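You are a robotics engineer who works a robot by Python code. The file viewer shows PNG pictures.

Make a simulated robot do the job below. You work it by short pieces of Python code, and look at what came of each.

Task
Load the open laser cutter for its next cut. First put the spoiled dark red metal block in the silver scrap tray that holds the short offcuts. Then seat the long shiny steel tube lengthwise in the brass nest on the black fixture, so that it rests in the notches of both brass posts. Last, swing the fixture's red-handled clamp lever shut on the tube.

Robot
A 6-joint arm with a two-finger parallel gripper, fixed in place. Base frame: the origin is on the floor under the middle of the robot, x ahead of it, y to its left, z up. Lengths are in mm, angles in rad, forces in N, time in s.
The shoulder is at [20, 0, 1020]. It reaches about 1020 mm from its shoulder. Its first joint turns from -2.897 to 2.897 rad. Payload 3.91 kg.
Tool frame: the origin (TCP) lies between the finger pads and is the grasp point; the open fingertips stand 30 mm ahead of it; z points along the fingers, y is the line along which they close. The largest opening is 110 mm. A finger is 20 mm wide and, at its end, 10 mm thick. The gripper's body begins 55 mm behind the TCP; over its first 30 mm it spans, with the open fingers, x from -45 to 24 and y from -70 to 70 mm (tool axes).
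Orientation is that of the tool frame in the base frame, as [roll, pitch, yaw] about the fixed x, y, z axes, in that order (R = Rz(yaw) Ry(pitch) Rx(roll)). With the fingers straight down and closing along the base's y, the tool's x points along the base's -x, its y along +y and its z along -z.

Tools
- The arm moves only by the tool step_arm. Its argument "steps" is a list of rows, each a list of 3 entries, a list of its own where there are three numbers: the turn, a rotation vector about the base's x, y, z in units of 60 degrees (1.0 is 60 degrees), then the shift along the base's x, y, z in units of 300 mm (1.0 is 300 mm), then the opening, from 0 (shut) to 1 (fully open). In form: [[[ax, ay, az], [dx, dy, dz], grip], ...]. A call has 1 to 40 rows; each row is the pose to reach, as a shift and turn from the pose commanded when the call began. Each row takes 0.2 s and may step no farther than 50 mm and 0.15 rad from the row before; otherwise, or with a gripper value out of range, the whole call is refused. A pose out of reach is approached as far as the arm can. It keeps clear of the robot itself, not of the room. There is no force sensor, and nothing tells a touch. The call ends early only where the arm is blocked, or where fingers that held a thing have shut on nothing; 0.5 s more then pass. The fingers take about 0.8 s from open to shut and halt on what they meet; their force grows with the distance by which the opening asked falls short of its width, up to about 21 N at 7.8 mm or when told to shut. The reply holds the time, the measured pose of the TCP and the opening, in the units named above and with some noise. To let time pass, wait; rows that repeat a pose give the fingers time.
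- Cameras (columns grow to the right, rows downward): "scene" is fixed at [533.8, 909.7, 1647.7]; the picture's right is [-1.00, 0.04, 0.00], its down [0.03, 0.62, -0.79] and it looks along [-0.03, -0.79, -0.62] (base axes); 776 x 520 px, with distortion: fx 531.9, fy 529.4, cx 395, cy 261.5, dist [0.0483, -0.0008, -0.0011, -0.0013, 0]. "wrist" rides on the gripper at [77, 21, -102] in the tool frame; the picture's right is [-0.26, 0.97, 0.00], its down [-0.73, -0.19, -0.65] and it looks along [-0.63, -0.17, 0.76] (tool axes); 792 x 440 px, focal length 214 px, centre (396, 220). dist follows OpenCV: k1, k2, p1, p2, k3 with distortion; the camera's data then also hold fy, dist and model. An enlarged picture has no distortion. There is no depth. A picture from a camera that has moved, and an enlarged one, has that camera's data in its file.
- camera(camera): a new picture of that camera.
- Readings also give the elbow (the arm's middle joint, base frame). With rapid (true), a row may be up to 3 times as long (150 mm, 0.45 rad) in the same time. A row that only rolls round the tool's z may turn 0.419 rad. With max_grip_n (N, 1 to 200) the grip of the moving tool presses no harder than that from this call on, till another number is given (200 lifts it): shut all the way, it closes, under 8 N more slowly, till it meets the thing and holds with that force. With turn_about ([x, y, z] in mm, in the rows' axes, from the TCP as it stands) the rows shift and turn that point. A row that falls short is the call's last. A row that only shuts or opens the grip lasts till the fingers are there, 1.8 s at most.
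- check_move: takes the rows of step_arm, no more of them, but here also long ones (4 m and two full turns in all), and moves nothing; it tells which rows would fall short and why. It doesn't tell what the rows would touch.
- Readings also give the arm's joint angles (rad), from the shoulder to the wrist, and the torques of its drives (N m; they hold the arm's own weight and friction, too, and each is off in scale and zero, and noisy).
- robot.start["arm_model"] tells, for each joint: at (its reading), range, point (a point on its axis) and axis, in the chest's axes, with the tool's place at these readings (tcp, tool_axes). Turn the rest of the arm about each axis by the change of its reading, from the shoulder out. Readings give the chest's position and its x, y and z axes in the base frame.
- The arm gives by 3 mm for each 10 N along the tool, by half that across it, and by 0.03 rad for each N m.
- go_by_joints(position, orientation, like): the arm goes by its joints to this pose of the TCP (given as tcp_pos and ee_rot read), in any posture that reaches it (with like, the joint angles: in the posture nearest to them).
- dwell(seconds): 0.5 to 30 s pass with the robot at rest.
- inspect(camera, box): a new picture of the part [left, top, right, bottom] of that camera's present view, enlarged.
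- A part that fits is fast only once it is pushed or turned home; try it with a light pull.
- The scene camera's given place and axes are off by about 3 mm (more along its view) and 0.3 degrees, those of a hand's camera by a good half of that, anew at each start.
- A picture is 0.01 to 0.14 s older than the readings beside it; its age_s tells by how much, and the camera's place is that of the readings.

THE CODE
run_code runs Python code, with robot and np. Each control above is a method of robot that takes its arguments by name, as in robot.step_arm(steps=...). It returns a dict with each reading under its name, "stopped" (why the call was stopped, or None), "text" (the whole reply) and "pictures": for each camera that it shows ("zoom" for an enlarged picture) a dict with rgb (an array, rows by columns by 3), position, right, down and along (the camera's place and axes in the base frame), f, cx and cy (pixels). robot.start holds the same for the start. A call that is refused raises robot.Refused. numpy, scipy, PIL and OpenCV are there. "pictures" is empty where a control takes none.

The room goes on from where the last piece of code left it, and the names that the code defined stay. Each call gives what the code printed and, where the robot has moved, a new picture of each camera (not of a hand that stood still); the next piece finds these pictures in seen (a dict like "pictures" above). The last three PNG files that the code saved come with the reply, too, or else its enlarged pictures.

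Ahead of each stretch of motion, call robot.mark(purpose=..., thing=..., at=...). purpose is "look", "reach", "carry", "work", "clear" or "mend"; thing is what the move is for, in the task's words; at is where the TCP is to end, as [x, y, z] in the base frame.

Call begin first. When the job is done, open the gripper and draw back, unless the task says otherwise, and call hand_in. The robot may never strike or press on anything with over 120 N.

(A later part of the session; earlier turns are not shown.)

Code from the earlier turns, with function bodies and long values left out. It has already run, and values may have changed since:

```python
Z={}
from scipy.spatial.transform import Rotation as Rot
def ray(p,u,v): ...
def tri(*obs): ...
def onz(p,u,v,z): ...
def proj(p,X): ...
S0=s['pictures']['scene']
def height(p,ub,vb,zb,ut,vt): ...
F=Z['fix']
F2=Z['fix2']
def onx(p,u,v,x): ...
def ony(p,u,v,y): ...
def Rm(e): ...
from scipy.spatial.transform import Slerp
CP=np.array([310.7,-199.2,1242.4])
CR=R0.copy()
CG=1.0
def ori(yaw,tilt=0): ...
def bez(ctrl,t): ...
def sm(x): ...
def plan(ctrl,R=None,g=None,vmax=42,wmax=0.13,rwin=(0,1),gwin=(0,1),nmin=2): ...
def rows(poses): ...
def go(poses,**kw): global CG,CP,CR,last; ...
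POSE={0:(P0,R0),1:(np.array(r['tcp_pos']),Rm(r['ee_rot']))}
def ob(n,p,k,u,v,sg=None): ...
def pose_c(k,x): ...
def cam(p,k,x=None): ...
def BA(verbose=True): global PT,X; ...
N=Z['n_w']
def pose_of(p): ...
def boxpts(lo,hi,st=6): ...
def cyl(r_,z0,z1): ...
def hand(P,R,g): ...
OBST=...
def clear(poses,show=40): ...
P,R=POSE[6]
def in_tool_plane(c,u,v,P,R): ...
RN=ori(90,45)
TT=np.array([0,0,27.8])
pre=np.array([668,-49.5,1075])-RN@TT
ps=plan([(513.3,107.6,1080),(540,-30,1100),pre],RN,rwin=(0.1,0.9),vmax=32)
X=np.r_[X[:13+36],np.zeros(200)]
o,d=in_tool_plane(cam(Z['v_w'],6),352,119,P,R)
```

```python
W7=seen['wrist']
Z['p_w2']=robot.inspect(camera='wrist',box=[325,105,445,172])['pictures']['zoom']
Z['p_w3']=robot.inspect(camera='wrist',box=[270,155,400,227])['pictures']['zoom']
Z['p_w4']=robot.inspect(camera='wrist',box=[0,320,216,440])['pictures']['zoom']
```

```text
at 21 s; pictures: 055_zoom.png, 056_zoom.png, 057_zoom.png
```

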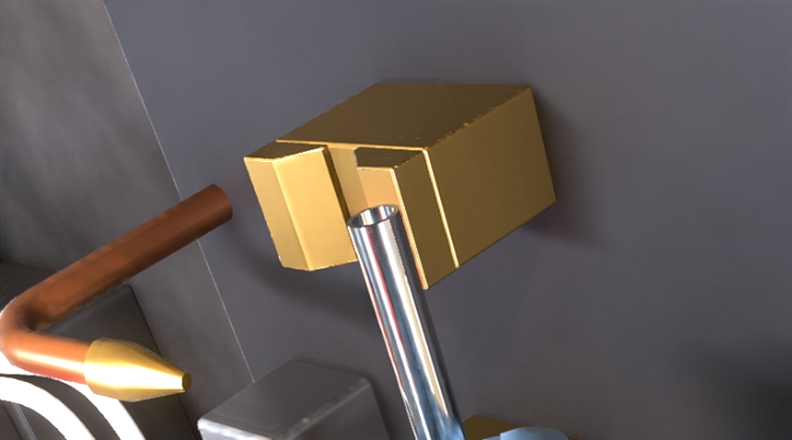

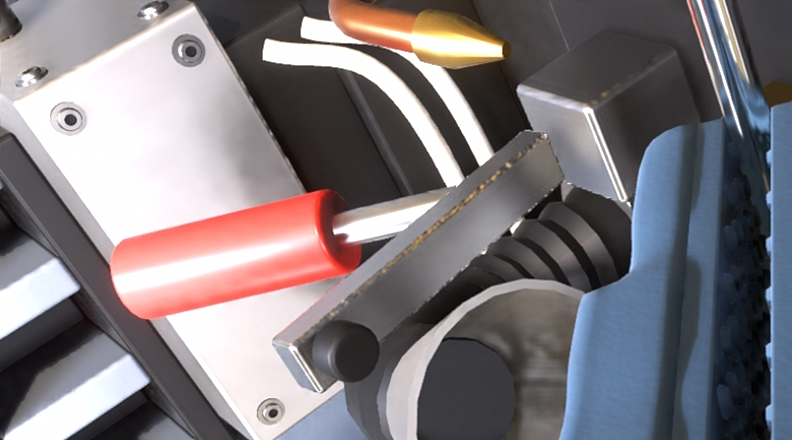

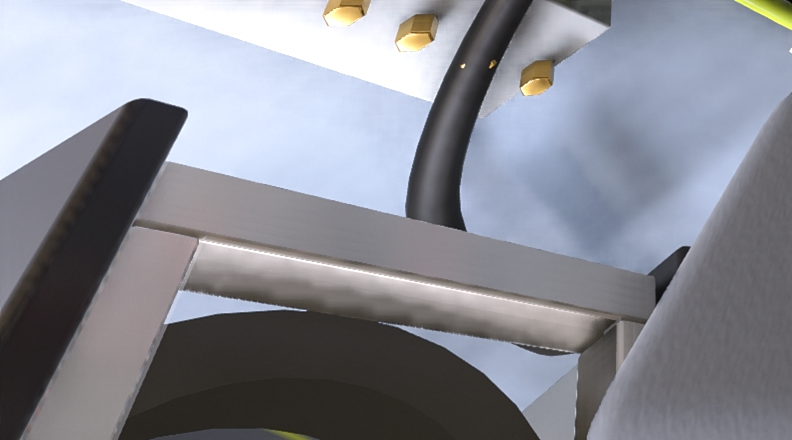

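```python
Q=Z['p_w2'];Q3=Z['p_w3']
ob('fpb',Q,7,556,202)
ob('fp_back_L',F2,None,489,188);ob('fp_back_L',Q,7,244,157)
ob('fp_back_R',F2,None,602,186);ob('fp_back_R',Q,7,393,168)
ob('fp_front_L',F2,None,485,219);ob('fp_front_L',Q,7,283,267);ob('fp_front_L',N,5,9,223)
ob('fp_front_R',F2,None,599,217);ob('fp_front_R',Q,7,425,290)
ob('notch_backL',F2,None,535,205);ob('notch_backL',Q,7,327,146)
ob('fpb_back',N,5,50,21);ob('fpb_back',Q,7,531,86)
ob('fboltFR',F,None,538.5,122);ob('fboltFR',W7,7,440,46.5,1.5)
ob('nozzle',F2,None,419,198);ob('nozzle',Q,7,187,382)
ob('pad',F2,None,358,116,4);ob('pad',Q3,7,354,355,4)
ob('hbase',F2,None,212,186,4);ob('hbase',Q3,7,340,229,4)
ob('hend',F2,None,71,85,4);ob('hend',Q3,7,134,279,5)
ob('piv_backL',F2,None,287,295,3);ob('piv_backL',Q3,7,516,88,3)
ob('piv_backR',F2,None,377,293,3);ob('piv_backR',Q3,7,590,107,3)
ob('piv_frontR',F2,None,370,336,3);ob('piv_frontR',Q3,7,624,203,3)
ob('armtop_backL',F2,None,314,80,3);ob('armtop_backL',Q3,7,271,340,3)
ob('armtop_frontR',F2,None,333,102,3);ob('armtop_frontR',Q3,7,320,394,3)
ob('armbot_frontR',F2,None,326,313,3);ob('armbot_frontR',Q3,7,564,180,3);ob('armbot_frontR',Z['l_w'],5,310,100,3)
ob('railend',Z['head2'],None,86,412,4);ob('railend',Z['p_w4'],7,692,247,4)
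BA()
P,R=pose_c(7,X);print(P,Rot.from_matrix(R@RN.T).as_rotvec()*1000)
for nm,c,uv in [('A',cam(Q,7),(373,217)),('B',cam(Z['p_s'],None),(582,283))]:
    o,d=in_tool_plane(c,*uv,P,R);print(nm,'y=0',o+d*(0-o[1])/d[1],'z',o+d*(27.8-o[2])/d[2],'x',o+d*((35.5 if nm=='A' else -35.5)-o[0])/d[0])
```

```text
scene [-1.3   2.46  3.78 -3.34 -5.48  2.  ] wrist [ 1.8   0.26 -0.17  2.51  0.1   0.99] pad 0.8244451246490019
[[ 0.27 -0.17  0.07 -0.29  0.19 -0.09]
 [-0.38 -0.16  0.12  0.03  0.12  0.98]
 [ 0.11  0.07  0.   -0.03 -0.06 -0.51]
 [ 0.06  0.6   0.11  0.49 -0.34 -0.08]
 [ 0.43 -0.37 -0.29 -0.09 -0.25  0.05]
 [ 0.1  -0.51  0.57 -0.28 -1.15 -1.16]
 [-0.    0.    0.   -0.   -0.    0.  ]
 [-0.72  0.63 -0.86 -0.35  0.94  0.36]]
bolt2 [460.8   10.79 972.51] [0.56 0.57 0.67] [[0.2, 0.1], [-0.0, 0.2]]
bolt3 [460.59 180.59 972.6 ] [0.44 0.5  0.6 ] [[0.1, -0.1], [0.2, -0.2], [-0.4, -0.0]]
bolt4 [460.48 350.2  972.08] [0.55 0.63 0.87] [[0.2, -0.7], [0.0, -0.4], [-0.2, 0.0], [0.0, 0.1]]
bolt5 [460.44 520.67 971.73] [0.69 0.8  0.9 ] [[0.1, -0.1], [0.4, -0.1], [-0.5, -0.1], [-0.2, 0.1]]
bFR [589.51 295.39 986.03] [0.41 0.48 0.66] [[-0.4, 0.1], [0.3, 0.2], [0.1, -0.3]]
bNR [597.76 318.24 986.07] [0.43 0.51 0.67] [[-1.1, 0.1], [1.1, 0.1], [0.2, -0.8]]
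bNL [635.07 305.33 986.17] [0.44 0.51 0.67] [[0.3, -0.1], [-0.9, 0.2], [0.1, 0.4]]
bFL [626.85 282.11 985.9 ] [0.44 0.49 0.67] [[0.1, -0.1], [-0.4, -0.2], [0.1, 0.2]]
bFRb [589.48 295.   972.72] [0.49 0.69 1.37] [[-0.0, 0.1], [0.0, 0.0]]
bFLb [626.4  281.76 972.57] [0.66 0.66 1.4 ] [[-0.2, 0.4], [0.1, -0.0]]
boltL4 [806.22 350.38 972.62] [1.41 1.64 2.07] [[0.1, 0.1], [-0.2, 0.1]]
boltL3 [805.88 179.85 972.25] [1.64 1.05 1.65] [[0.3, 0.5], [-0.2, 0.1]]
o1 [624.51 473.15 978.09] [0.44 0.51 0.91] [[0.2, -0.0], [0.1, 0.6], [-0.1, -0.2]]
o2 [601.19 451.47 977.52] [0.4  0.47 1.01] [[0.0, 0.0], [-0.2, -0.1], [0.1, 0.0]]
o3 [573.09 465.84 977.86] [0.41 0.49 0.94] [[0.0, -0.1], [0.1, 0.3], [-0.1, -0.1]]
o4 [549.51 444.62 977.67] [0.47 0.46 1.  ] [[0.3, -0.1], [0.2, -0.1], [-0.2, 0.0]]
tA [496.48  76.74 974.42] [0.45 0.46 0.64] [[-0.1, 0.2], [0.6, -0.3], [-0.5, -0.2]]
tB [530.54 138.83 974.41] [0.46 0.52 0.63] [[0.2, -0.1], [-1.4, 0.2], [0.9, 0.7]]
fpb [ 686.8   -66.89 1034.16] [0.59 0.61 0.67] [[-0.4, 0.6], [-0.5, 0.3], [0.4, 0.1]]
fpbL [ 714.63  -66.69 1034.21] [0.73 0.74 0.77] [[0.3, 1.5], [-0.5, 0.4]]
npb [ 686.45  -18.76 1034.33] [0.63 0.61 0.7 ] [[-0.1, -0.3], [0.2, -0.1]]
np_back_R [ 686.68  -32.31 1057.05] [0.64 0.62 0.68] [[-0.2, -0.9], [0.3, -0.3]]
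np_back_L [ 714.64  -32.21 1057.04] [0.66 0.65 0.7 ] [[0.0, 0.1], [-0.0, 0.0]]
np_front_L [ 714.17  -18.26 1057.21] [0.65 0.63 0.7 ] [[0.2, 0.7], [-0.3, 0.2]]
stop_b [ 688.73   -6.85 1034.03] [0.62 0.6  0.69] [[-0.1, -0.3], [0.2, -0.1]]
stop_backR [ 688.72  -12.36 1059.71] [0.61 0.59 0.66] [[-0.1, -0.2], [0.1, -0.1]]
stop_backL [ 712.24  -12.17 1059.99] [0.64 0.62 0.68] [[-0.0, -0.1], [0.1, -0.0]]
frameL [ 720.01    8.76 1038.91] [0.64 0.63 0.71] [[0.1, 0.2], [-0.1, 0.1]]
fbolt [ 647.01   88.91 1036.12] [0.84 0.84 0.95] [[0.7, 1.1], [-1.0, 0.6]]
fp_back_L [ 714.86  -80.65 1056.68] [0.68 0.66 0.69] [[0.3, 0.4], [-0.3, 0.0]]
fp_back_R [ 686.92  -80.65 1056.51] [0.62 0.64 0.68] [[0.1, 0.1], [-0.1, -0.0]]
fp_front_L [ 714.43  -66.75 1057.  ] [0.62 0.63 0.66] [[-0.1, -1.5], [-0.1, -0.0], [0.4, -0.3]]
fp_front_R [ 686.96  -66.68 1056.83] [0.73 0.68 0.74] [[-1.5, -1.7], [0.8, 0.0]]
notch_backL [ 704.17  -80.38 1051.84] [0.66 0.65 0.69] [[-0.2, -0.2], [0.1, 0.0]]
fpb_back [ 686.84  -80.52 1034.1 ] [0.63 0.62 0.69] [[0.1, -0.2], [-0.1, 0.1]]
fboltFR [ 647.73 -118.1  1036.02] [0.87 0.89 1.06] [[0.2, 0.2], [-0.3, -0.0]]
nozzle [ 727.36  -55.12 1069.63] [0.66 0.67 0.68] [[0.4, 0.5], [-0.4, 0.0]]
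pad [ 732.69  -25.63 1110.29] [0.98 0.99 0.84] [[-0.1, -0.2], [0.1, -0.0]]
hbase [ 769.2   -25.83 1092.14] [1.03 1.   0.92] [[0.0, 0.1], [-0.1, 0.0]]
hend [ 797.12  -25.83 1120.65] [1.07 1.14 1.03] [[-0.2, -0.5], [0.4, -0.1]]
piv_backL [ 758.36  -34.91 1055.58] [0.9  0.84 0.86] [[0.3, 0.4], [-0.3, 0.0]]
piv_backR [ 736.8   -35.25 1055.14] [0.87 0.83 0.84] [[0.4, 0.5], [-0.4, 0.0]]
piv_frontR [ 736.45  -16.51 1055.68] [0.83 0.86 0.83] [[-0.3, -0.3], [0.3, 0.0]]
armtop_backL [ 742.41  -30.25 1117.39] [0.83 0.86 0.77] [[-0.1, -0.1], [0.1, -0.0]]
armtop_frontR [ 736.9   -21.09 1116.77] [0.81 0.89 0.77] [[-0.1, -0.2], [0.2, -0.0]]
armbot_frontR [ 746.92  -20.88 1059.42] [0.82 0.72 0.77] [[-0.3, -0.0], [0.3, 0.1], [-0.2, -0.1]]
railend [ 749.89   41.65 1280.66] [1.01 1.65 1.19] [[0.1, -0.8], [0.4, -0.2]]
[-0.4 -0.3 -0.4 -0.6  0.2  0.6  0.3  0.9  0.4 -0.5  0.   0.1 -0.1  0.
  0.2  0.2 -0.1 -0.6  0.2  0.8  0.7  0.2  0.1  0.  -0.2 -0.5 -0.4 -0.4
 -0.4  0.6 -0.1 -0.4 -0.1  0.3]
[ 647.81  -49.6  1094.88] [-1.5   1.56 -1.59]
A y=0 [35.27  0.   28.42] z [35.48  0.1  27.8 ] x [35.5   0.11 27.74]
B y=0 [-34.89   0.    28.94] z [-36.97  -0.7   27.8 ] x [-35.5   -0.21  28.6 ]
at 21 s; pictures: none, as the robot has not moved
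```

```python
X=np.r_[X[:13+6*len(POSE)],np.zeros(200)]
robot.mark(purpose='carry',thing='long shiny steel tube',at=[680.9,-50.4,1074.3])
ps=plan([(676,-50.4,1094.6),(680.9,-50.4,1092),(680.9,-50.4,1074.3)],vmax=10)
clear(ps)
r=go(ps)
Z['q_w']=robot.inspect(camera='wrist',box=[290,100,490,211])['pictures']['zoom']
Z['q_s']=robot.inspect(camera='scene',box=[255,182,335,235])['pictures']['zoom']
POSE[8]=pose_of(Z['q_w']);print(POSE[8][0])
```

```text
{('fing', 'fixture'): 11.5, ('fing', 'npost'): 9.0, ('fing', 'fpost'): 5.1, ('fing', 'stop'): 28.9, ('body', 'head'): 20.3, ('cam', 'wall'): 22.6, ('neck', 'head'): 28.9, ('wrist', 'head'): 37.3}
time_s: 22.9
tcp_pos: [680.3, -50.3, 1073.6]
ee_rot: [-2.355, 0.0, -1.573]
opening: 3.5
joint angles: [0.098, 0.471, 0.0, 1.513, 0.182, 0.379, -1.808]
joint torques: [0.05, -21.02, 0.49, -10.13, 0.14, -0.76, -0.15]
elbow: [185.4, -14.7, 1407.1]
joints allow a turn about the tool's z of: [4.712, -1.222]
chest position: [0.0, -1.4, 1019.8]
chest axes: [[1.0, 0.0, 0.0], [0.0, 1.0, 0.0], [0.0, 0.0, 1.0]]
stopped None cmd [ 680.9  -50.4 1074.3] err [-0.6  0.1 -0.7] rot err mrad [-0.   -1.19 -2.2 ]
[ 679.8   -49.86 1074.51]
at 23 s; pictures: scene, wrist, 059_zoom.png, 060_zoom.png
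```

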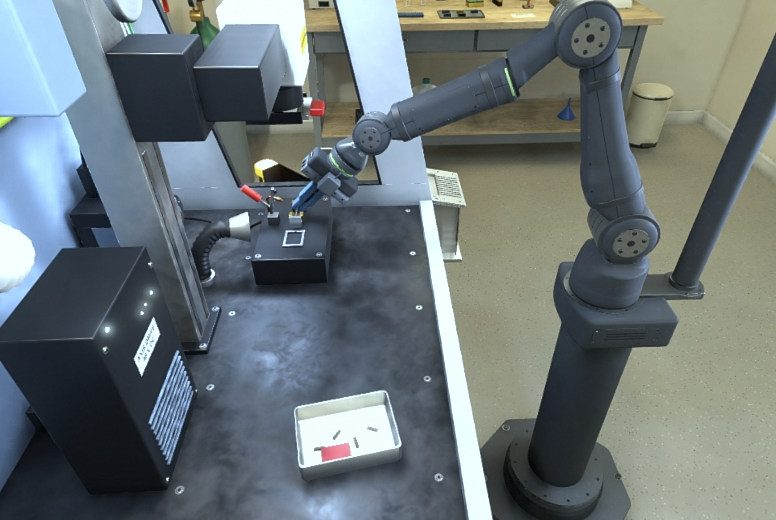

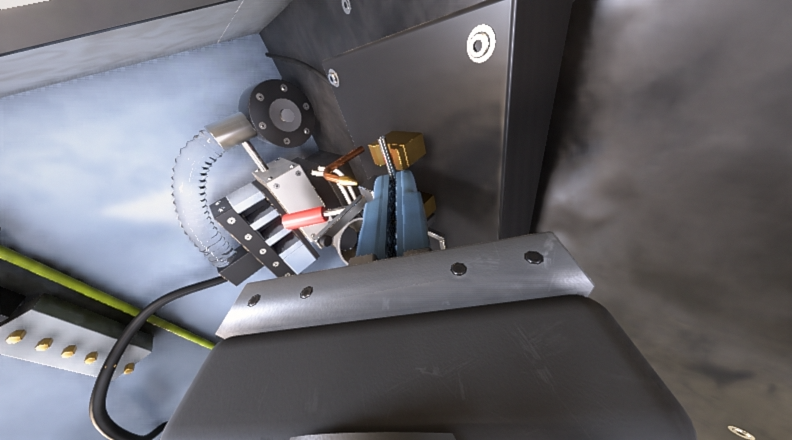

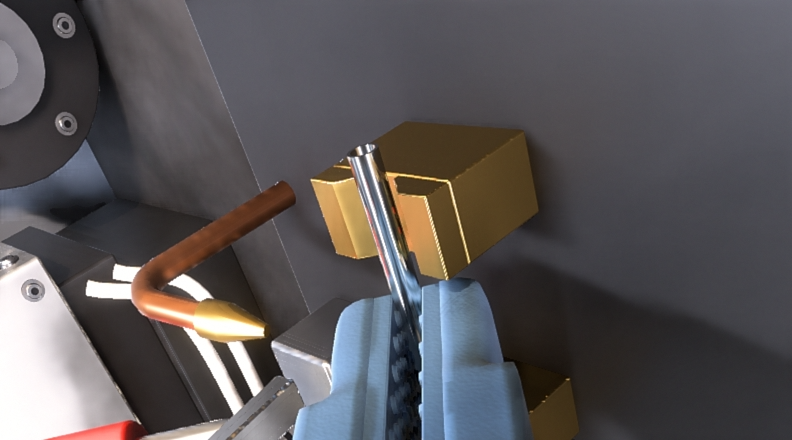

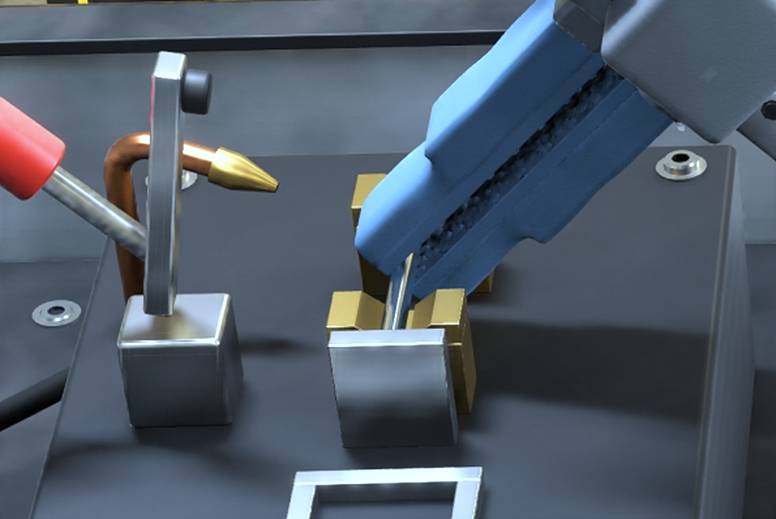

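```python
c=cam(Z['q_w'],8)
print('post corner',ony(c,311,179,-80.6),ony(c,424,196,-80.6),'tube end',ony(c,362,151,-85.2))
c=cam(Z['p_w4'],7);print('far rail',onz(c,187,112,1280.7),onz(c,130,100,1280.7))
c=cam(Z['head2'],None);print('near rail',ony(c,474,405,41.6))
for y in (10,0,-10): print('red',ony(c,617,348,y),ony(c,528,348,y))
OBST['head']=((648,-70,1277),(780,48,1500));OBST['tab']=((617,-30,1270),(650,12,1310))
OBST['lever']=((730,-31,1058),(753,-20.5,1118));OBST['nozzle']=((726,-60,1064),(760,-50,1082));OBST['tube']=((698.2,-85.5,1051.8),(703.2,-15,1056.8))
Hh=np.array([748.8,-25.7,1064.0]);HM=np.array([784.5,-25.7,1107.7]);RL=ori(0,60);TG=np.array([0,0,19.])
GL=HM-RL@TG;print(GL)
def arc(a0,a1,n,g=0.0):
    out=[]
    for u in sm(np.arange(1,n+1)/n):
        out.append((Hh+Rot.from_euler('y',-(a0+(a1-a0)*u),degrees=True).apply(HM-Hh)-RL@TG,RL,g))
    return out
CG_=CG;CG=0.125
ps=[(CP.copy(),CR.copy(),0.125)]+plan([(655,-50.4,1100),(645,-40,1122),(692,-25.7,1126)],RL,0.34,vmax=20,wmax=0.14,rwin=(0.22,1),gwin=(0.3,1))
CG=CG_
print(len(ps));clear(ps,30);print(robot.check_move(steps=rows(ps))['text'])
for p in ps[::2]: print(p[0],round(p[2],2),round(float(Rot.from_matrix(p[1]@CR.T).magnitude()),2))
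clear([(GL,RL,0.34)],30);clear(arc(0,80,10,0.12),30)
```

```text
post corner [ 712.51  -80.6  1056.97] [ 685.4   -80.6  1056.71] tube end [ 699.81  -85.2  1054.5 ]
far rail [ 749.22  -48.42 1280.7 ] [ 748.61  -54.88 1280.7 ]
near rail [ 655.19   41.6  1279.36]
red [ 621.96   10.   1280.2 ] [ 644.38   10.   1280.72]
red [ 622.95    0.   1276.08] [ 645.62    0.   1276.61]
red [ 623.94  -10.   1271.97] [ 646.86  -10.   1272.5 ]
[ 768.05  -25.7  1117.2 ]
28
{('fing', 'fixture'): 6.7, ('fing', 'npost'): 8.4, ('fing', 'fpost'): 5.1, ('fing', 'stop'): 26.4, ('fing', 'lever'): 15.8, ('fing', 'nozzle'): 11.5, ('fing', 'tube'): 3.9, ('cam', 'wall'): 22.6}
every row is in reach
[ 680.9  -50.4 1074.3] 0.12 0.0
[ 679.94  -50.4  1075.26] 0.12 0.0
[ 677.29  -50.33 1077.97] 0.12 0.0
[ 673.36  -50.07 1082.21] 0.12 0.0
[ 668.62  -49.41 1087.83] 0.12 0.0
[ 663.77  -48.09 1094.73] 0.13 0.12
[ 659.97  -45.69 1102.82] 0.16 0.33
[ 659.55  -41.78 1111.45] 0.19 0.59
[ 664.23  -37.17 1118.13] 0.23 0.86
[ 671.31  -33.28 1121.95] 0.26 1.12
[ 678.45  -30.29 1124.03] 0.29 1.32
[ 684.6   -28.08 1125.16] 0.31 1.47
[ 689.17  -26.58 1125.73] 0.33 1.55
[ 691.67  -25.8  1125.97] 0.34 1.58
{('fing', 'hood'): 0.1, ('fing', 'lever'): 14.1, ('fing', 'nozzle'): 24.2, ('body', 'lever'): 21.7, ('neck', 'tab'): 21.1, ('wrist', 'tab'): 14.2}
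{('fing', 'hood'): 7.7, ('fing', 'lever'): 2.0, ('fing', 'nozzle'): 15.9, ('body', 'lever'): 23.8, ('neck', 'tab'): 20.4, ('wrist', 'tab'): 13.7}
at 23 s; pictures: scene, wrist
```

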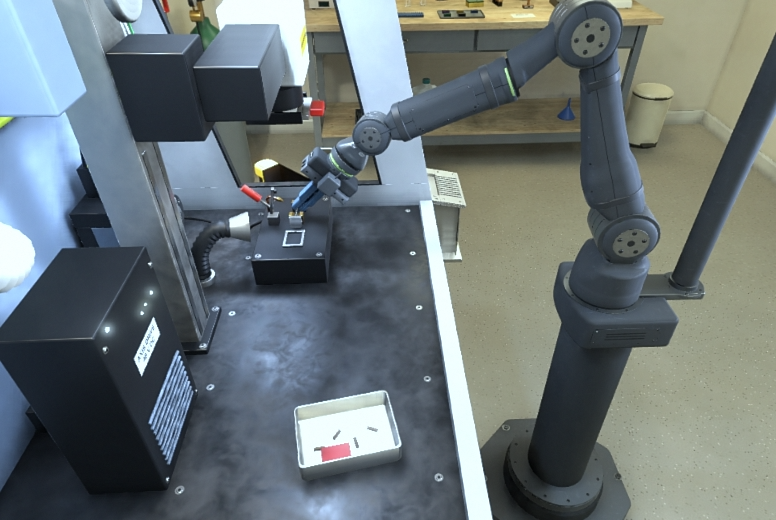

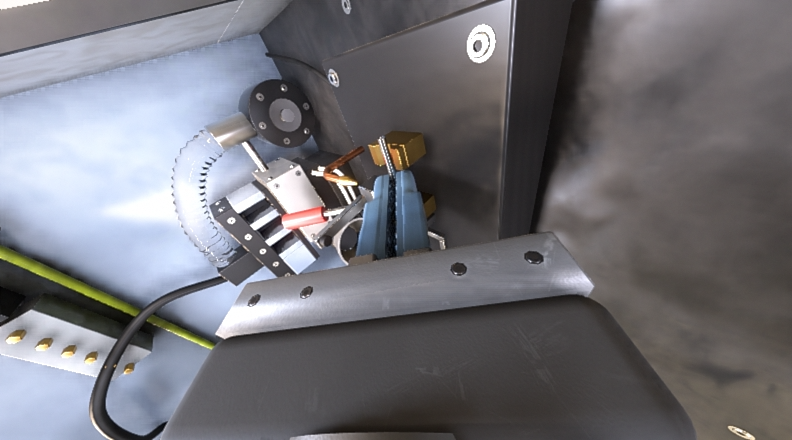

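```python
Hc,e=tri((cam(F,None),212,245),(cam(Z['l_w'],5),540,291));print('hood',Hc,e)
c=cam(Z['l_w'],5)
for uv in [(381,320),(400,375),(430,245),(540,190),(694,250),(600,372),(480,399)]: print(onx(c,*uv,Hc[0]))
RL=ori(0,62)
pre=np.array([692,-25.7,1126.])
g0=0.125
ps=[(CP.copy(),CR.copy(),g0)]
zt_=CR[:,2]
for d in (3,9,17): ps.append((CP-zt_*d,CR.copy(),g0))
Pa=CP-zt_*17
w=np.array([.35,.7]+[1]*10+[.65,.3]);a=np.cumsum(w)/w.sum()
w=np.array([1]*11+[.8,.5,.2]);b=np.cumsum(w)/w.sum()
pts=bez([Pa,Pa-zt_*32,(655,-32,1126),pre],b);sl=Slerp([0,1],Rot.from_matrix([CR,RL]))
for i in range(len(a)): ps.append((pts[i],sl(min(a[i],1)).as_matrix(),g0+(0.27-g0)*a[i]))
clear(ps[1:],30)
robot.mark(purpose='clear',thing='long shiny steel tube',at=pre.tolist())
r=go(ps)
Z['r_w']=robot.inspect(camera='wrist',box=[230,30,560,260])['pictures']['zoom']
Z['r_s']=robot.inspect(camera='scene',box=[235,172,335,239])['pictures']['zoom']
POSE[9]=pose_of(Z['r_w']);print(POSE[9][0])
```

```text
hood [ 782.     41.35 1073.33] [1.32, 1.32]
[ 782.     17.81 1089.02]
[ 782.     29.08 1098.97]
[ 782.     13.82 1070.82]
[ 782.     23.78 1050.42]
[ 782.     66.29 1053.52]
[ 782.     65.07 1089.41]
[ 782.     46.14 1100.49]
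{('fing', 'fixture'): 8.8, ('fing', 'npost'): 9.0, ('fing', 'fpost'): 5.1, ('fing', 'stop'): 28.9, ('fing', 'lever'): 12.6, ('fing', 'nozzle'): 13.6, ('fing', 'tube'): 4.1, ('cam', 'wall'): 22.2}
time_s: 27.4
tcp_pos: [691.6, -25.5, 1124.3]
ee_rot: [3.14, 1.077, -3.141]
opening: 27.8
joint angles: [0.052, 0.412, 0.0, 1.59, 0.658, 0.077, -0.682]
joint torques: [-0.28, -19.7, 0.46, -10.51, 0.44, -0.66, -0.31]
elbow: [158.5, -6.0, 1419.1]
joints allow a turn about the tool's z of: [3.84, -2.443]
chest position: [0.0, -1.4, 1019.8]
chest axes: [[1.0, 0.0, 0.0], [0.0, 1.0, 0.0], [0.0, 0.0, 1.0]]
stopped None cmd [ 692.   -25.7 1126. ] err [-0.4  0.2 -1.7] rot err mrad [0.75 5.1  2.  ]
[ 691.17  -26.45 1124.19]
at 27 s; pictures: scene, wrist, 065_zoom.png, 066_zoom.png
```

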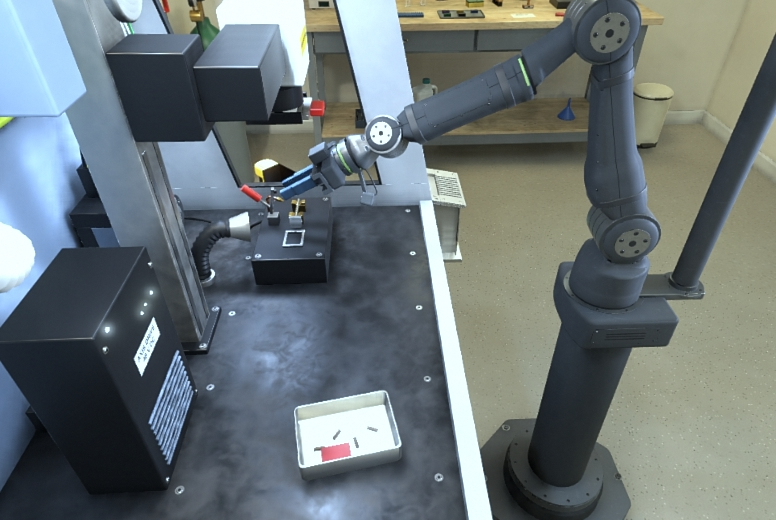

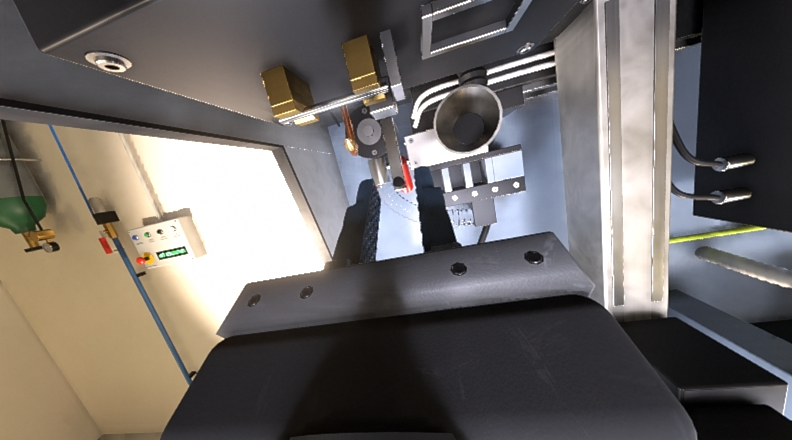

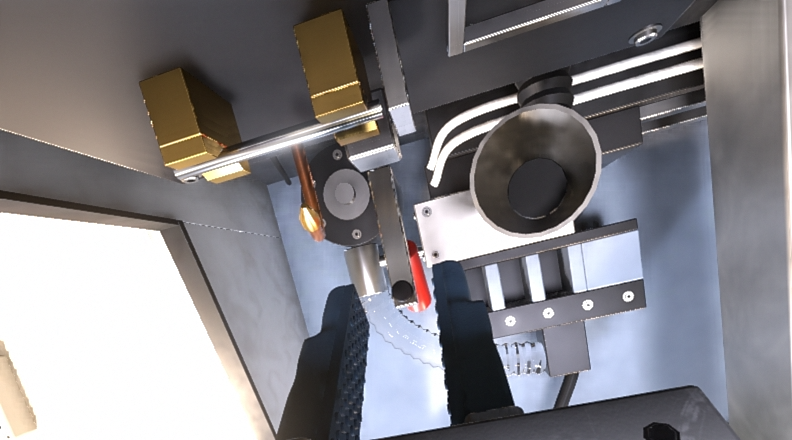

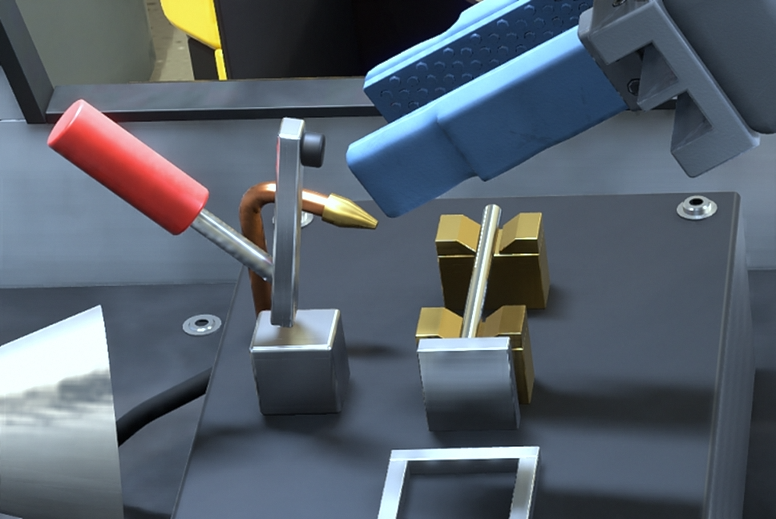

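```python
OBST['hood']=((778,12,1045),(830,72,1103))
GL=HM-RL@TG
ps=plan([(735,-25.7,1124),GL],vmax=20)
clear(ps,30)
ps.append((ps[-1][0],ps[-1][1],0.0))
robot.mark(purpose='reach',thing='red-handled clamp lever',at=GL.tolist())
r=go(ps,max_grip_n=10)
Z['h_w']=robot.inspect(camera='wrist',box=[230,20,560,250])['pictures']['zoom']
Z['h_s']=robot.inspect(camera='scene',box=[225,160,345,240])['pictures']['zoom']
POSE[10]=pose_of(Z['h_w']);print(POSE[10][0])
```

```text
{('fing', 'hood'): 12.1, ('fing', 'lever'): 10.2, ('fing', 'nozzle'): 18.0, ('body', 'lever'): 21.1, ('neck', 'tab'): 28.8, ('wrist', 'tab'): 21.9}
time_s: 30.2
tcp_pos: [767.8, -26.7, 1116.3]
ee_rot: [-3.138, 1.077, -3.138]
opening: 14.8
joint angles: [0.045, 0.581, 0.0, 1.365, 0.321, 0.124, -0.342]
joint torques: [-0.11, -24.32, 0.51, -10.91, 0.18, -0.72, -0.13]
elbow: [224.3, -7.7, 1387.3]
joints allow a turn about the tool's z of: [3.491, -2.793]
chest position: [0.0, -1.4, 1019.8]
chest axes: [[1.0, 0.0, 0.0], [0.0, 1.0, 0.0], [0.0, 0.0, 1.0]]
stopped None cmd [ 767.72  -25.7  1116.62] err [ 0.08 -1.   -0.32] rot err mrad [-1.7   5.1   0.42]
[ 766.47  -25.11 1114.78]
at 30 s; pictures: scene, wrist, 069_zoom.png, 070_zoom.png
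```

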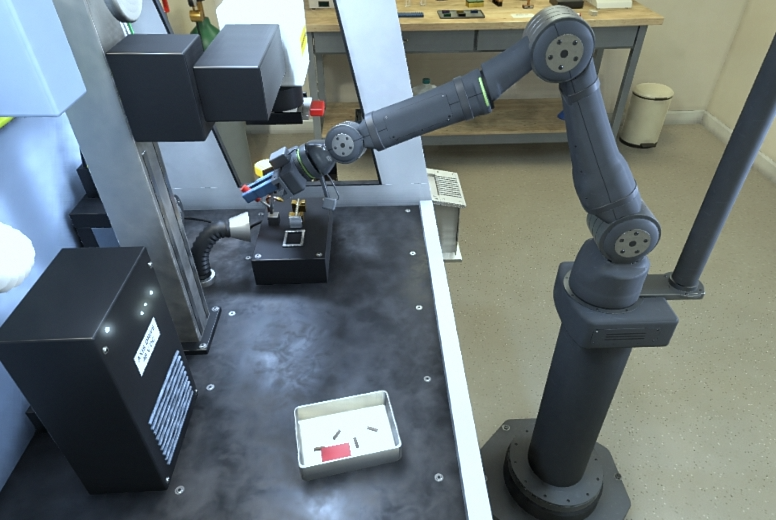

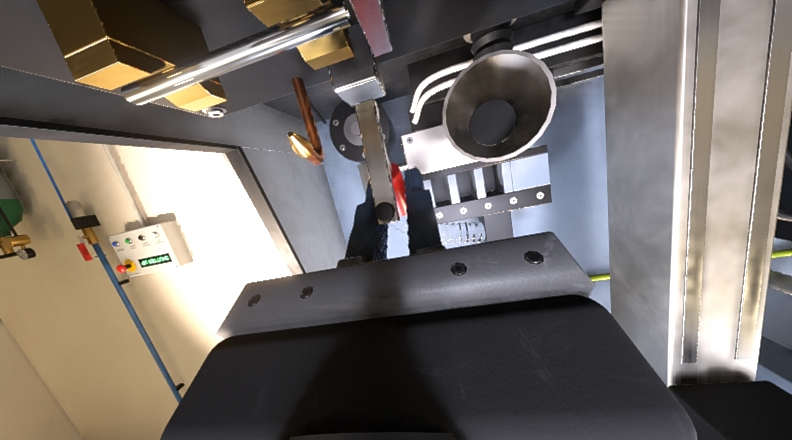

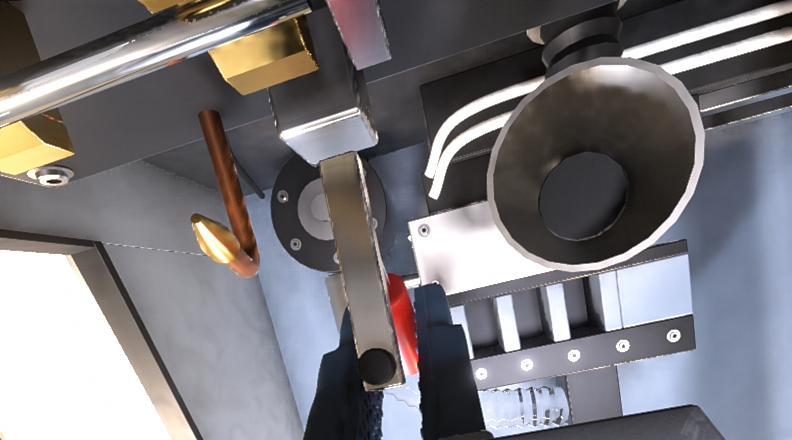

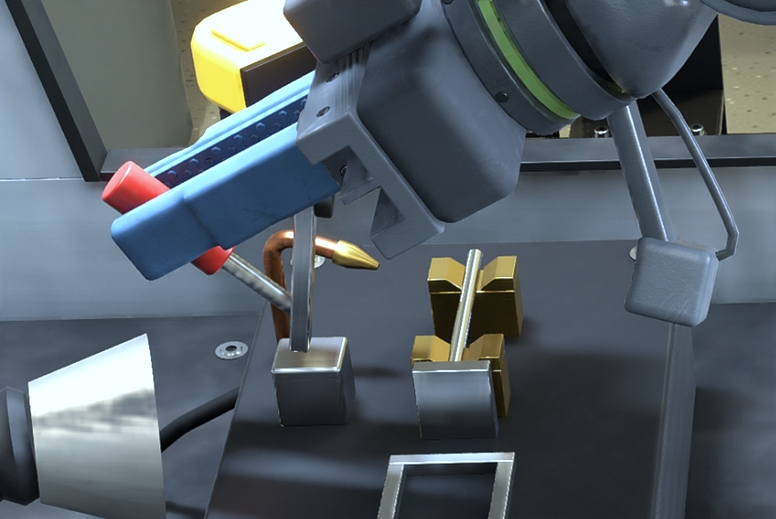

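```python
def arcpose(a,g=0.0):
    R=ori(0,62-4*min(a,80)/80)
    return (Hh+Rot.from_euler('y',-a,degrees=True).apply(HM-Hh)-R@TG,R,g)
ps=[arcpose(68*u) for u in sm(np.arange(1,12)/11)]
clear(ps,30)
robot.mark(purpose='work',thing='red-handled clamp lever',at=arcpose(81)[0].tolist())
r=go(ps)
Z['k_w']=robot.inspect(camera='wrist',box=[230,20,560,250])['pictures']['zoom']
Z['k_s']=robot.inspect(camera='scene',box=[245,170,335,230])['pictures']['zoom']
POSE[11]=pose_of(Z['k_w']);print(POSE[11][0])
```

```text
{('fing', 'hood'): 24.2, ('fing', 'lever'): 0.0, ('fing', 'nozzle'): 21.9, ('body', 'lever'): 22.6, ('neck', 'tab'): 24.8, ('wrist', 'tab'): 19.2}
time_s: 32.9
tcp_pos: [707.1, -26.2, 1125.3]
ee_rot: [-3.139, 1.029, -3.14]
opening: 14.8
joint angles: [0.051, 0.445, 0.0, 1.52, 0.274, 0.154, -0.297]
joint torques: [-0.71, -20.65, 0.46, -7.55, 0.33, 0.35, -0.19]
elbow: [174.6, -7.0, 1412.8]
joints allow a turn about the tool's z of: [3.316, -2.793]
chest position: [0.2, -1.5, 1019.8]
chest axes: [[1.0, 0.0, -0.0002], [0.0, 1.0, 0.0001], [0.0002, -0.0001, 1.0]]
stopped None cmd [ 705.44  -25.7  1123.37] err [ 1.66 -0.5   1.93] rot err mrad [-1.34 -6.24 -0.62]
[ 706.17  -25.23 1124.44]
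at 33 s; pictures: scene, wrist, 073_zoom.png, 074_zoom.png
```

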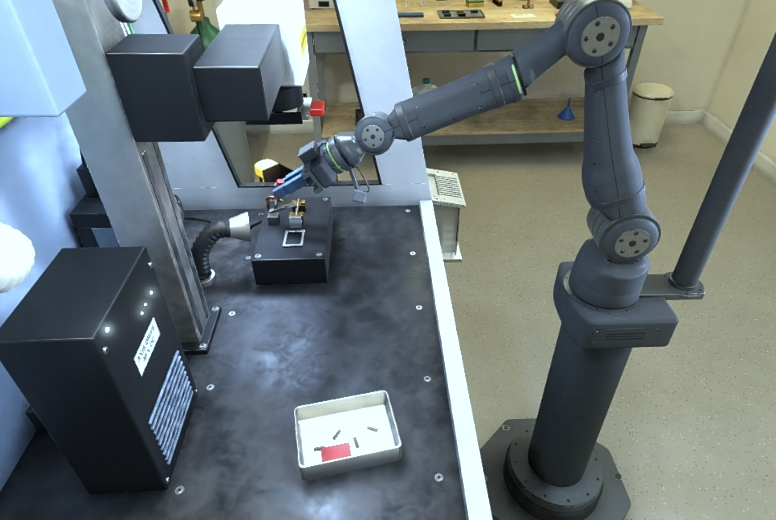

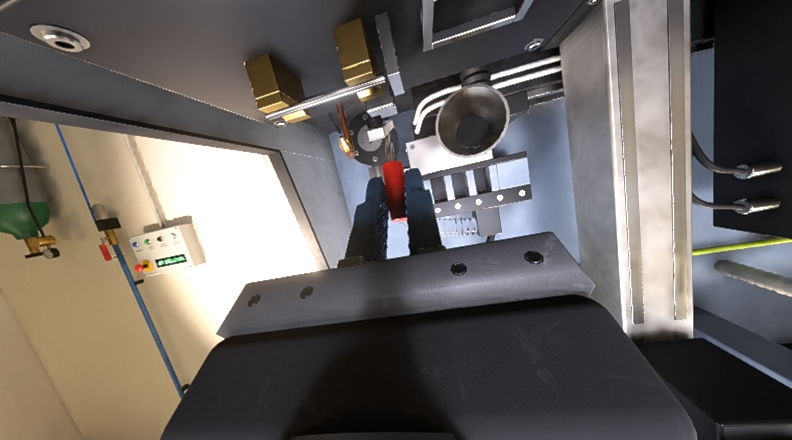

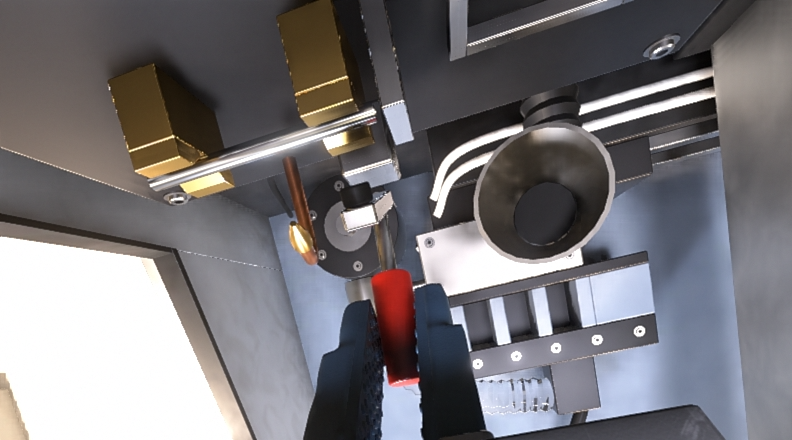

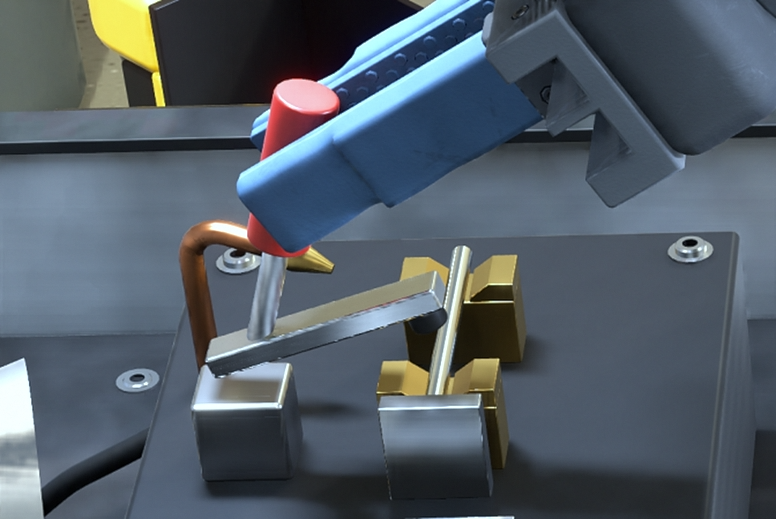

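```python
c=cam(Z['k_s'],None);c0=cam(F2,None)
yf=-20.9
new=[ony(c,*uv,yf) for uv in [(215,377),(441,306),(435,290),(207,361)]]
old=[ony(c0,*uv,yf) for uv in [(326,313),(333,102),(308,101),(301,311)]]
for a,b in zip(old,new): print(a,b)
d=new[1]-new[0];print('arm angle',np.degrees(np.arctan2(d[2],d[0])))
d=old[1]-old[0];print('arm angle0',np.degrees(np.arctan2(d[2],d[0])))
he=ony(c,306,97,-25.8);print('handle end',he)
o=np.array(old+[PT['hend']])[:,[0,2]];n=np.array(new+[he])[:,[0,2]]
oc=o[:,0]+1j*o[:,1];nc_=n[:,0]+1j*n[:,1]
w=np.vdot(oc-oc.mean(),nc_-nc_.mean());w/=abs(w);hg=(nc_.mean()-w*oc.mean())/(1-w);print(np.degrees(np.angle(w)),hg,abs((oc-hg)*w+hg-nc_))
pad=PT['pad'][0]+1j*PT['pad'][2]
for a in (60,74,76,78,80,82): print(a,hg+(pad-hg)*np.exp(1j*np.radians(a)))
gp=CP+CR@TG;print('grip pt cmd',gp,abs(gp[0]+1j*gp[2]-hg),np.degrees(np.angle(gp[0]+1j*gp[2]-hg)))
print('HM now',hg+(HM[0]+1j*HM[2]-hg)*w)
```

```text
[ 746.67  -20.9  1059.36] [ 752.46  -20.9  1061.05]
[ 736.75  -20.9  1116.67] [ 696.78  -20.9  1079.05]
[ 742.42  -20.9  1117.11] [ 697.66  -20.9  1083.49]
[ 752.47  -20.9  1060.12] [ 753.67  -20.9  1065.58]
arm angle 162.0772999940099
arm angle0 99.81495252903369
handle end [ 721.74  -25.8  1132.92]
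61.99256949511873 (748.4012810016671+1064.1103693602415j) [0.97 0.6  1.16 0.3  0.85]
60 (700.5486801859494+1073.5949985399834j)
74 (699.6755674687619+1061.736672619945j)
76 (699.7880906784821+1060.0376157330954j)
78 (699.9598415723232+1058.3435208691808j)
80 (700.1906108982773+1056.6564520218378j)
82 (700.4801174994678+1054.9784646245837j)
grip pt cmd [ 721.66  -25.7  1113.47] 56.14076063234475 118.45089328503941
HM now (726.8680312231364+1116.4505314406802j)
at 33 s; pictures: none, as the robot has not moved
```

```python
Hh2=np.array([hg.real,-25.7,hg.imag]);gp=CP+CR@np.array([0,0,20.5])
ps=[(CP+Hh2+Rot.from_euler('y',-22*u,degrees=True).apply(gp-Hh2)-gp,CR.copy(),0.0) for u in sm(np.arange(1,8)/7)]
print(ps[-1][0]);clear(ps,30)
robot.mark(purpose='work',thing='red-handled clamp lever',at=ps[-1][0].tolist())
r=go(ps)
Z['m_w']=robot.inspect(camera='wrist',box=[260,50,500,200])['pictures']['zoom']
Z['m_s']=robot.inspect(camera='scene',box=[245,170,335,230])['pictures']['zoom']
POSE[12]=pose_of(Z['m_w']);print(POSE[12][0])
```

```text
[ 689.09  -25.7  1110.29]
{('fing', 'npost'): 29.4, ('fing', 'stop'): 26.9, ('fing', 'lever'): 0.0, ('fing', 'nozzle'): 20.0, ('fing', 'tube'): 30.0}
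time_s: 34.6
tcp_pos: [689.3, -25.1, 1109.9]
ee_rot: [-3.141, 1.025, 3.141]
opening: 0.1
joint angles: [0.051, 0.424, 0.0, 1.59, 0.375, 0.11, -0.4]
joint torques: [-0.05, -19.6, 0.53, -10.34, 0.12, -0.84, -0.09]
elbow: [165.2, -3.2, 1415.4]
joints allow a turn about the tool's z of: [3.491, -2.618]
chest position: [0.0, -1.4, 1019.8]
chest axes: [[1.0, 0.0, 0.0], [0.0, 1.0, 0.0], [0.0, 0.0, 1.0]]
stopped in row 7: the held thing left the tool; the commanded pose is now the measured one
stopped stopped in row 7: the held thing left the tool; the commanded pose is now the measured one cmd [ 689.09  -25.7  1110.29] err [ 0.21  0.6  -0.39] rot err mrad [-0.31 -2.24 -1.1 ]
[ 688.8   -24.98 1109.17]
at 35 s; pictures: scene, wrist, 077_zoom.png, 078_zoom.png
```

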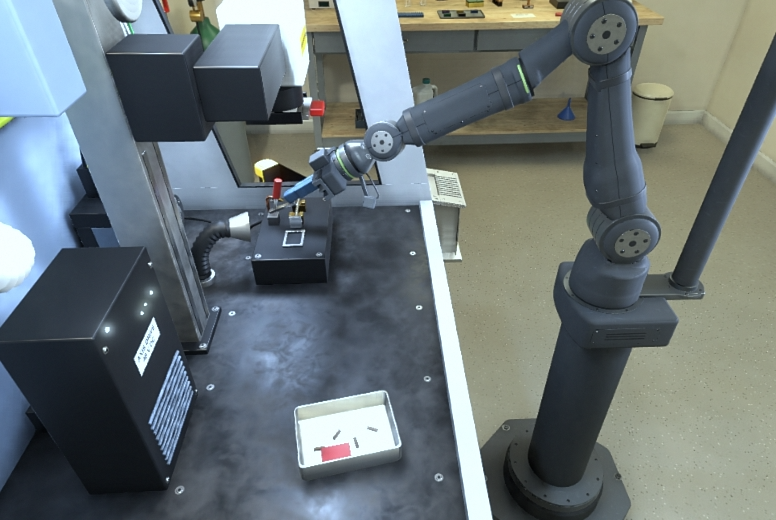

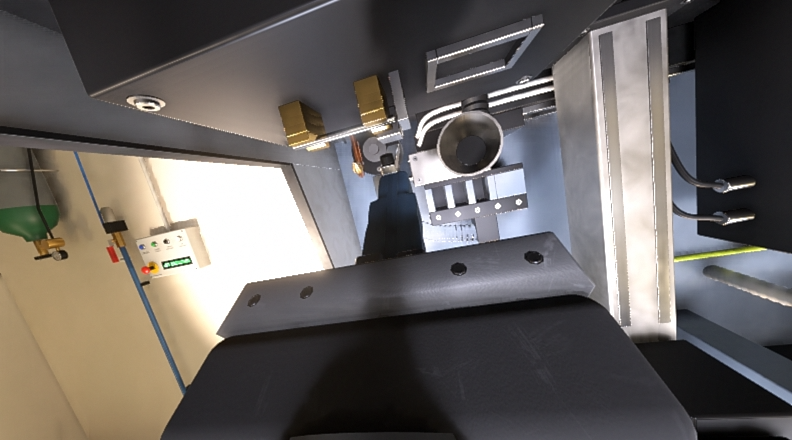

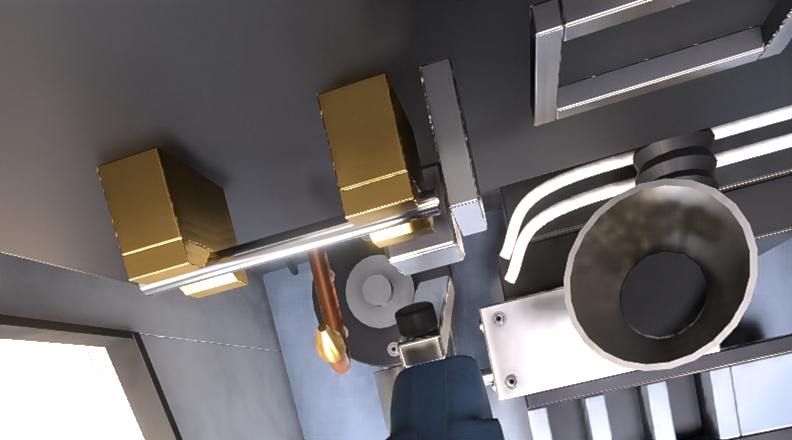

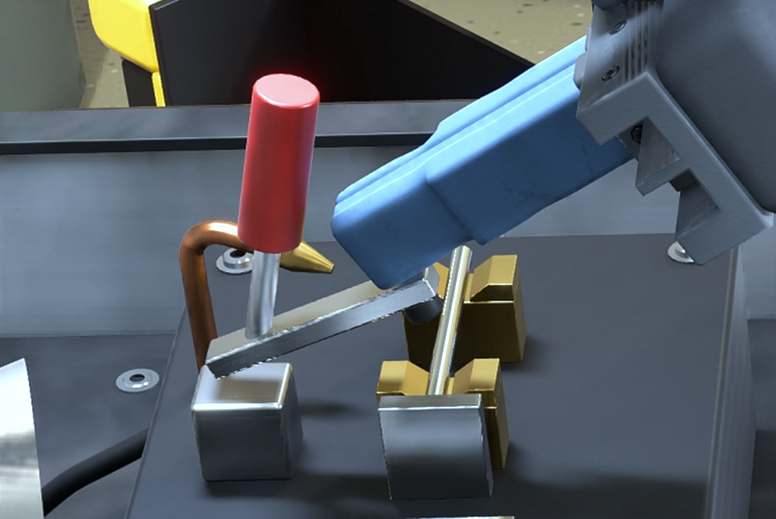

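```python
CP=np.array([689.1,-25.2,1109.7])
def lever(p,a,b):
    c=cam(p,None);d=ony(c,*b,yf)-ony(c,*a,yf);return np.degrees(np.arctan2(d[2],d[0]))%360-99.8
la=lever(Z['m_s'],(216,377),(436,294));print('lever',la,ony(cam(Z['m_s'],None),286,91,-25.8))
G2=Hh2+Rot.from_euler('y',-la,degrees=True).apply(HM+[1.5,0,1.5]-Hh2);TG2=np.array([0,0,7.])
tgt=G2-CR@TG2;print(G2,tgt)
CG=0.26
ps=[(CP.copy(),CR.copy(),0.26)]+plan([(700,-25.7,1119),tgt],vmax=14)
clear(ps,30)
robot.mark(purpose='mend',thing='red-handled clamp lever',at=tgt.tolist())
ps.append((ps[-1][0],ps[-1][1],0.0))
r=go(ps,max_grip_n=200)
Z['n_s']=robot.inspect(camera='scene',box=[245,170,335,230])['pictures']['zoom']
```

```text
lever 58.86905710684023 [ 726.06  -25.8  1134.6 ]
[ 729.24  -25.7  1119.61] [ 723.27  -25.7  1123.25]
{('fing', 'npost'): 29.7, ('fing', 'stop'): 26.0, ('fing', 'lever'): 9.6, ('fing', 'nozzle'): 12.4, ('fing', 'tube'): 29.4}
time_s: 37.3
tcp_pos: [723.4, -25.5, 1122.6]
ee_rot: [-3.139, 1.023, 3.14]
opening: 14.9
joint angles: [0.049, 0.482, 0.0, 1.47, 0.236, 0.171, -0.257]
joint torques: [1.02, -21.61, 0.47, -10.44, -0.07, -0.95, -0.03]
elbow: [187.7, -7.7, 1402.6]
joints allow a turn about the tool's z of: [3.316, -2.793]
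chest position: [0.0, -1.4, 1019.8]
chest axes: [[1.0, 0.0, 0.0], [0.0, 1.0, 0.0], [0.0, 0.0, 1.0]]
stopped None cmd [ 723.27  -25.7  1123.25] err [ 0.13  0.2  -0.65] rot err mrad [-1.35 -0.24 -3.81]
at 37 s; pictures: scene, wrist, 081_zoom.png
```

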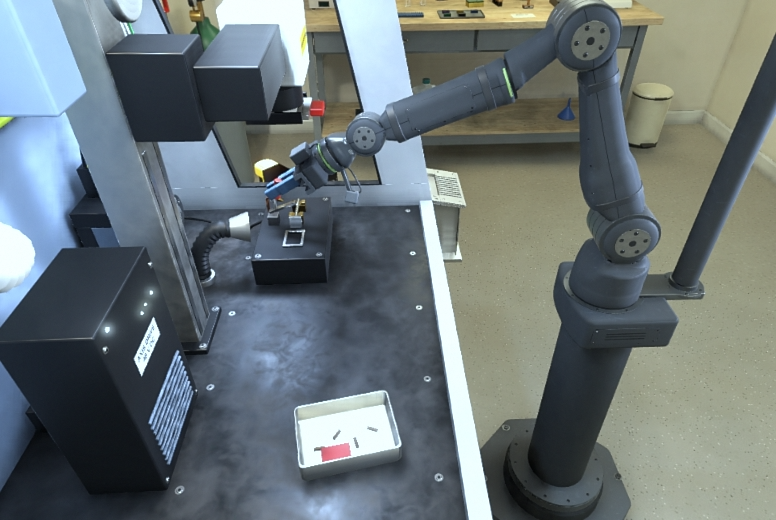

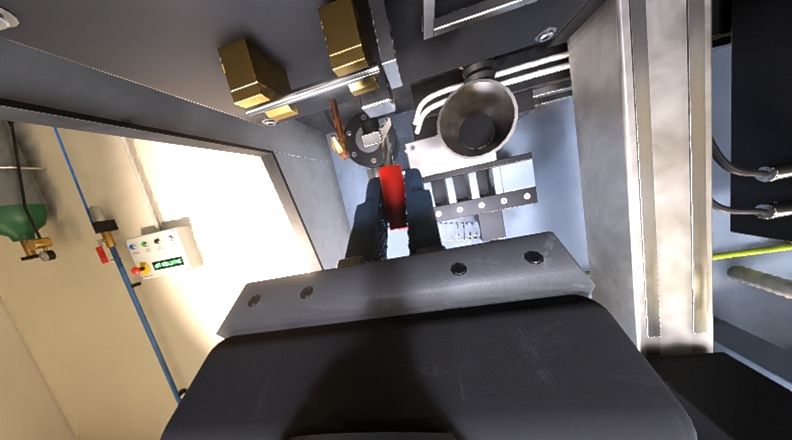

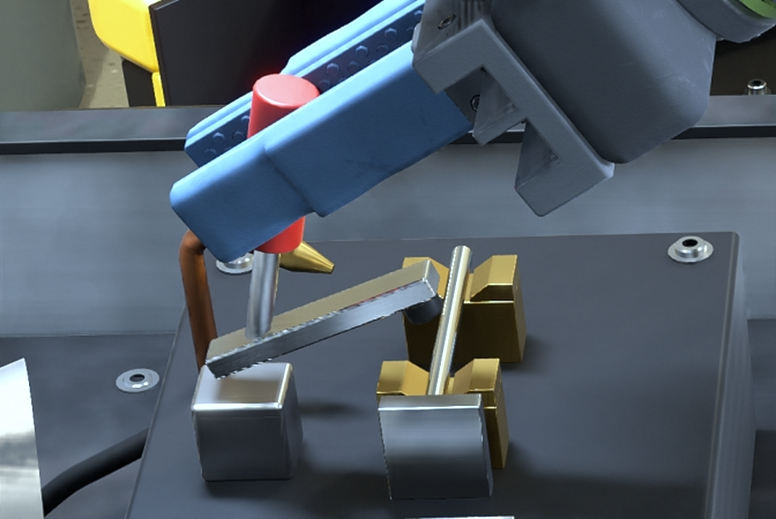

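```python
GO=Hh2+Rot.from_euler('y',-la,degrees=True).apply(HM+[7,0,7]-Hh2)
ps=[(CP+Hh2+Rot.from_euler('y',-24*u,degrees=True).apply(GO-Hh2)-GO,CR.copy(),0.0) for u in sm(np.arange(1,9)/8)]
print(ps[-1][0]);clear(ps,30)
robot.mark(purpose='work',thing='red-handled clamp lever',at=ps[-1][0].tolist())
r=go(ps)
Z['o_w']=robot.inspect(camera='wrist',box=[260,70,500,220])['pictures']['zoom']
Z['o_s']=robot.inspect(camera='scene',box=[245,170,335,230])['pictures']['zoom']
POSE[13]=pose_of(Z['o_w']);print(POSE[13][0])
```

```text
[ 699.44  -25.7  1109.25]
{('fing', 'npost'): 29.0, ('fing', 'stop'): 27.0, ('fing', 'lever'): 0.0, ('fing', 'nozzle'): 15.1}
time_s: 39.1
tcp_pos: [705.1, -26.2, 1113.8]
ee_rot: [3.138, 1.045, 3.135]
opening: 14.7
joint angles: [0.049, 0.452, 0.0, 1.546, 0.365, 0.105, -0.382]
joint torques: [-1.33, -15.55, 0.43, 0.11, 0.62, 2.71, -0.68]
elbow: [175.1, -8.2, 1410.1]
joints allow a turn about the tool's z of: [3.491, -2.793]
chest position: [0.3, -1.5, 1019.8]
chest axes: [[1.0, 0.0, -0.0003], [0.0, 1.0, 0.0002], [0.0003, -0.0002, 1.0]]
stopped None cmd [ 699.44  -25.7  1109.25] err [ 5.66 -0.5   4.55] rot err mrad [  1.76 -22.24  -3.51]
[ 705.66  -24.86 1115.06]
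at 39 s; pictures: scene, wrist, 084_zoom.png, 085_zoom.png
```

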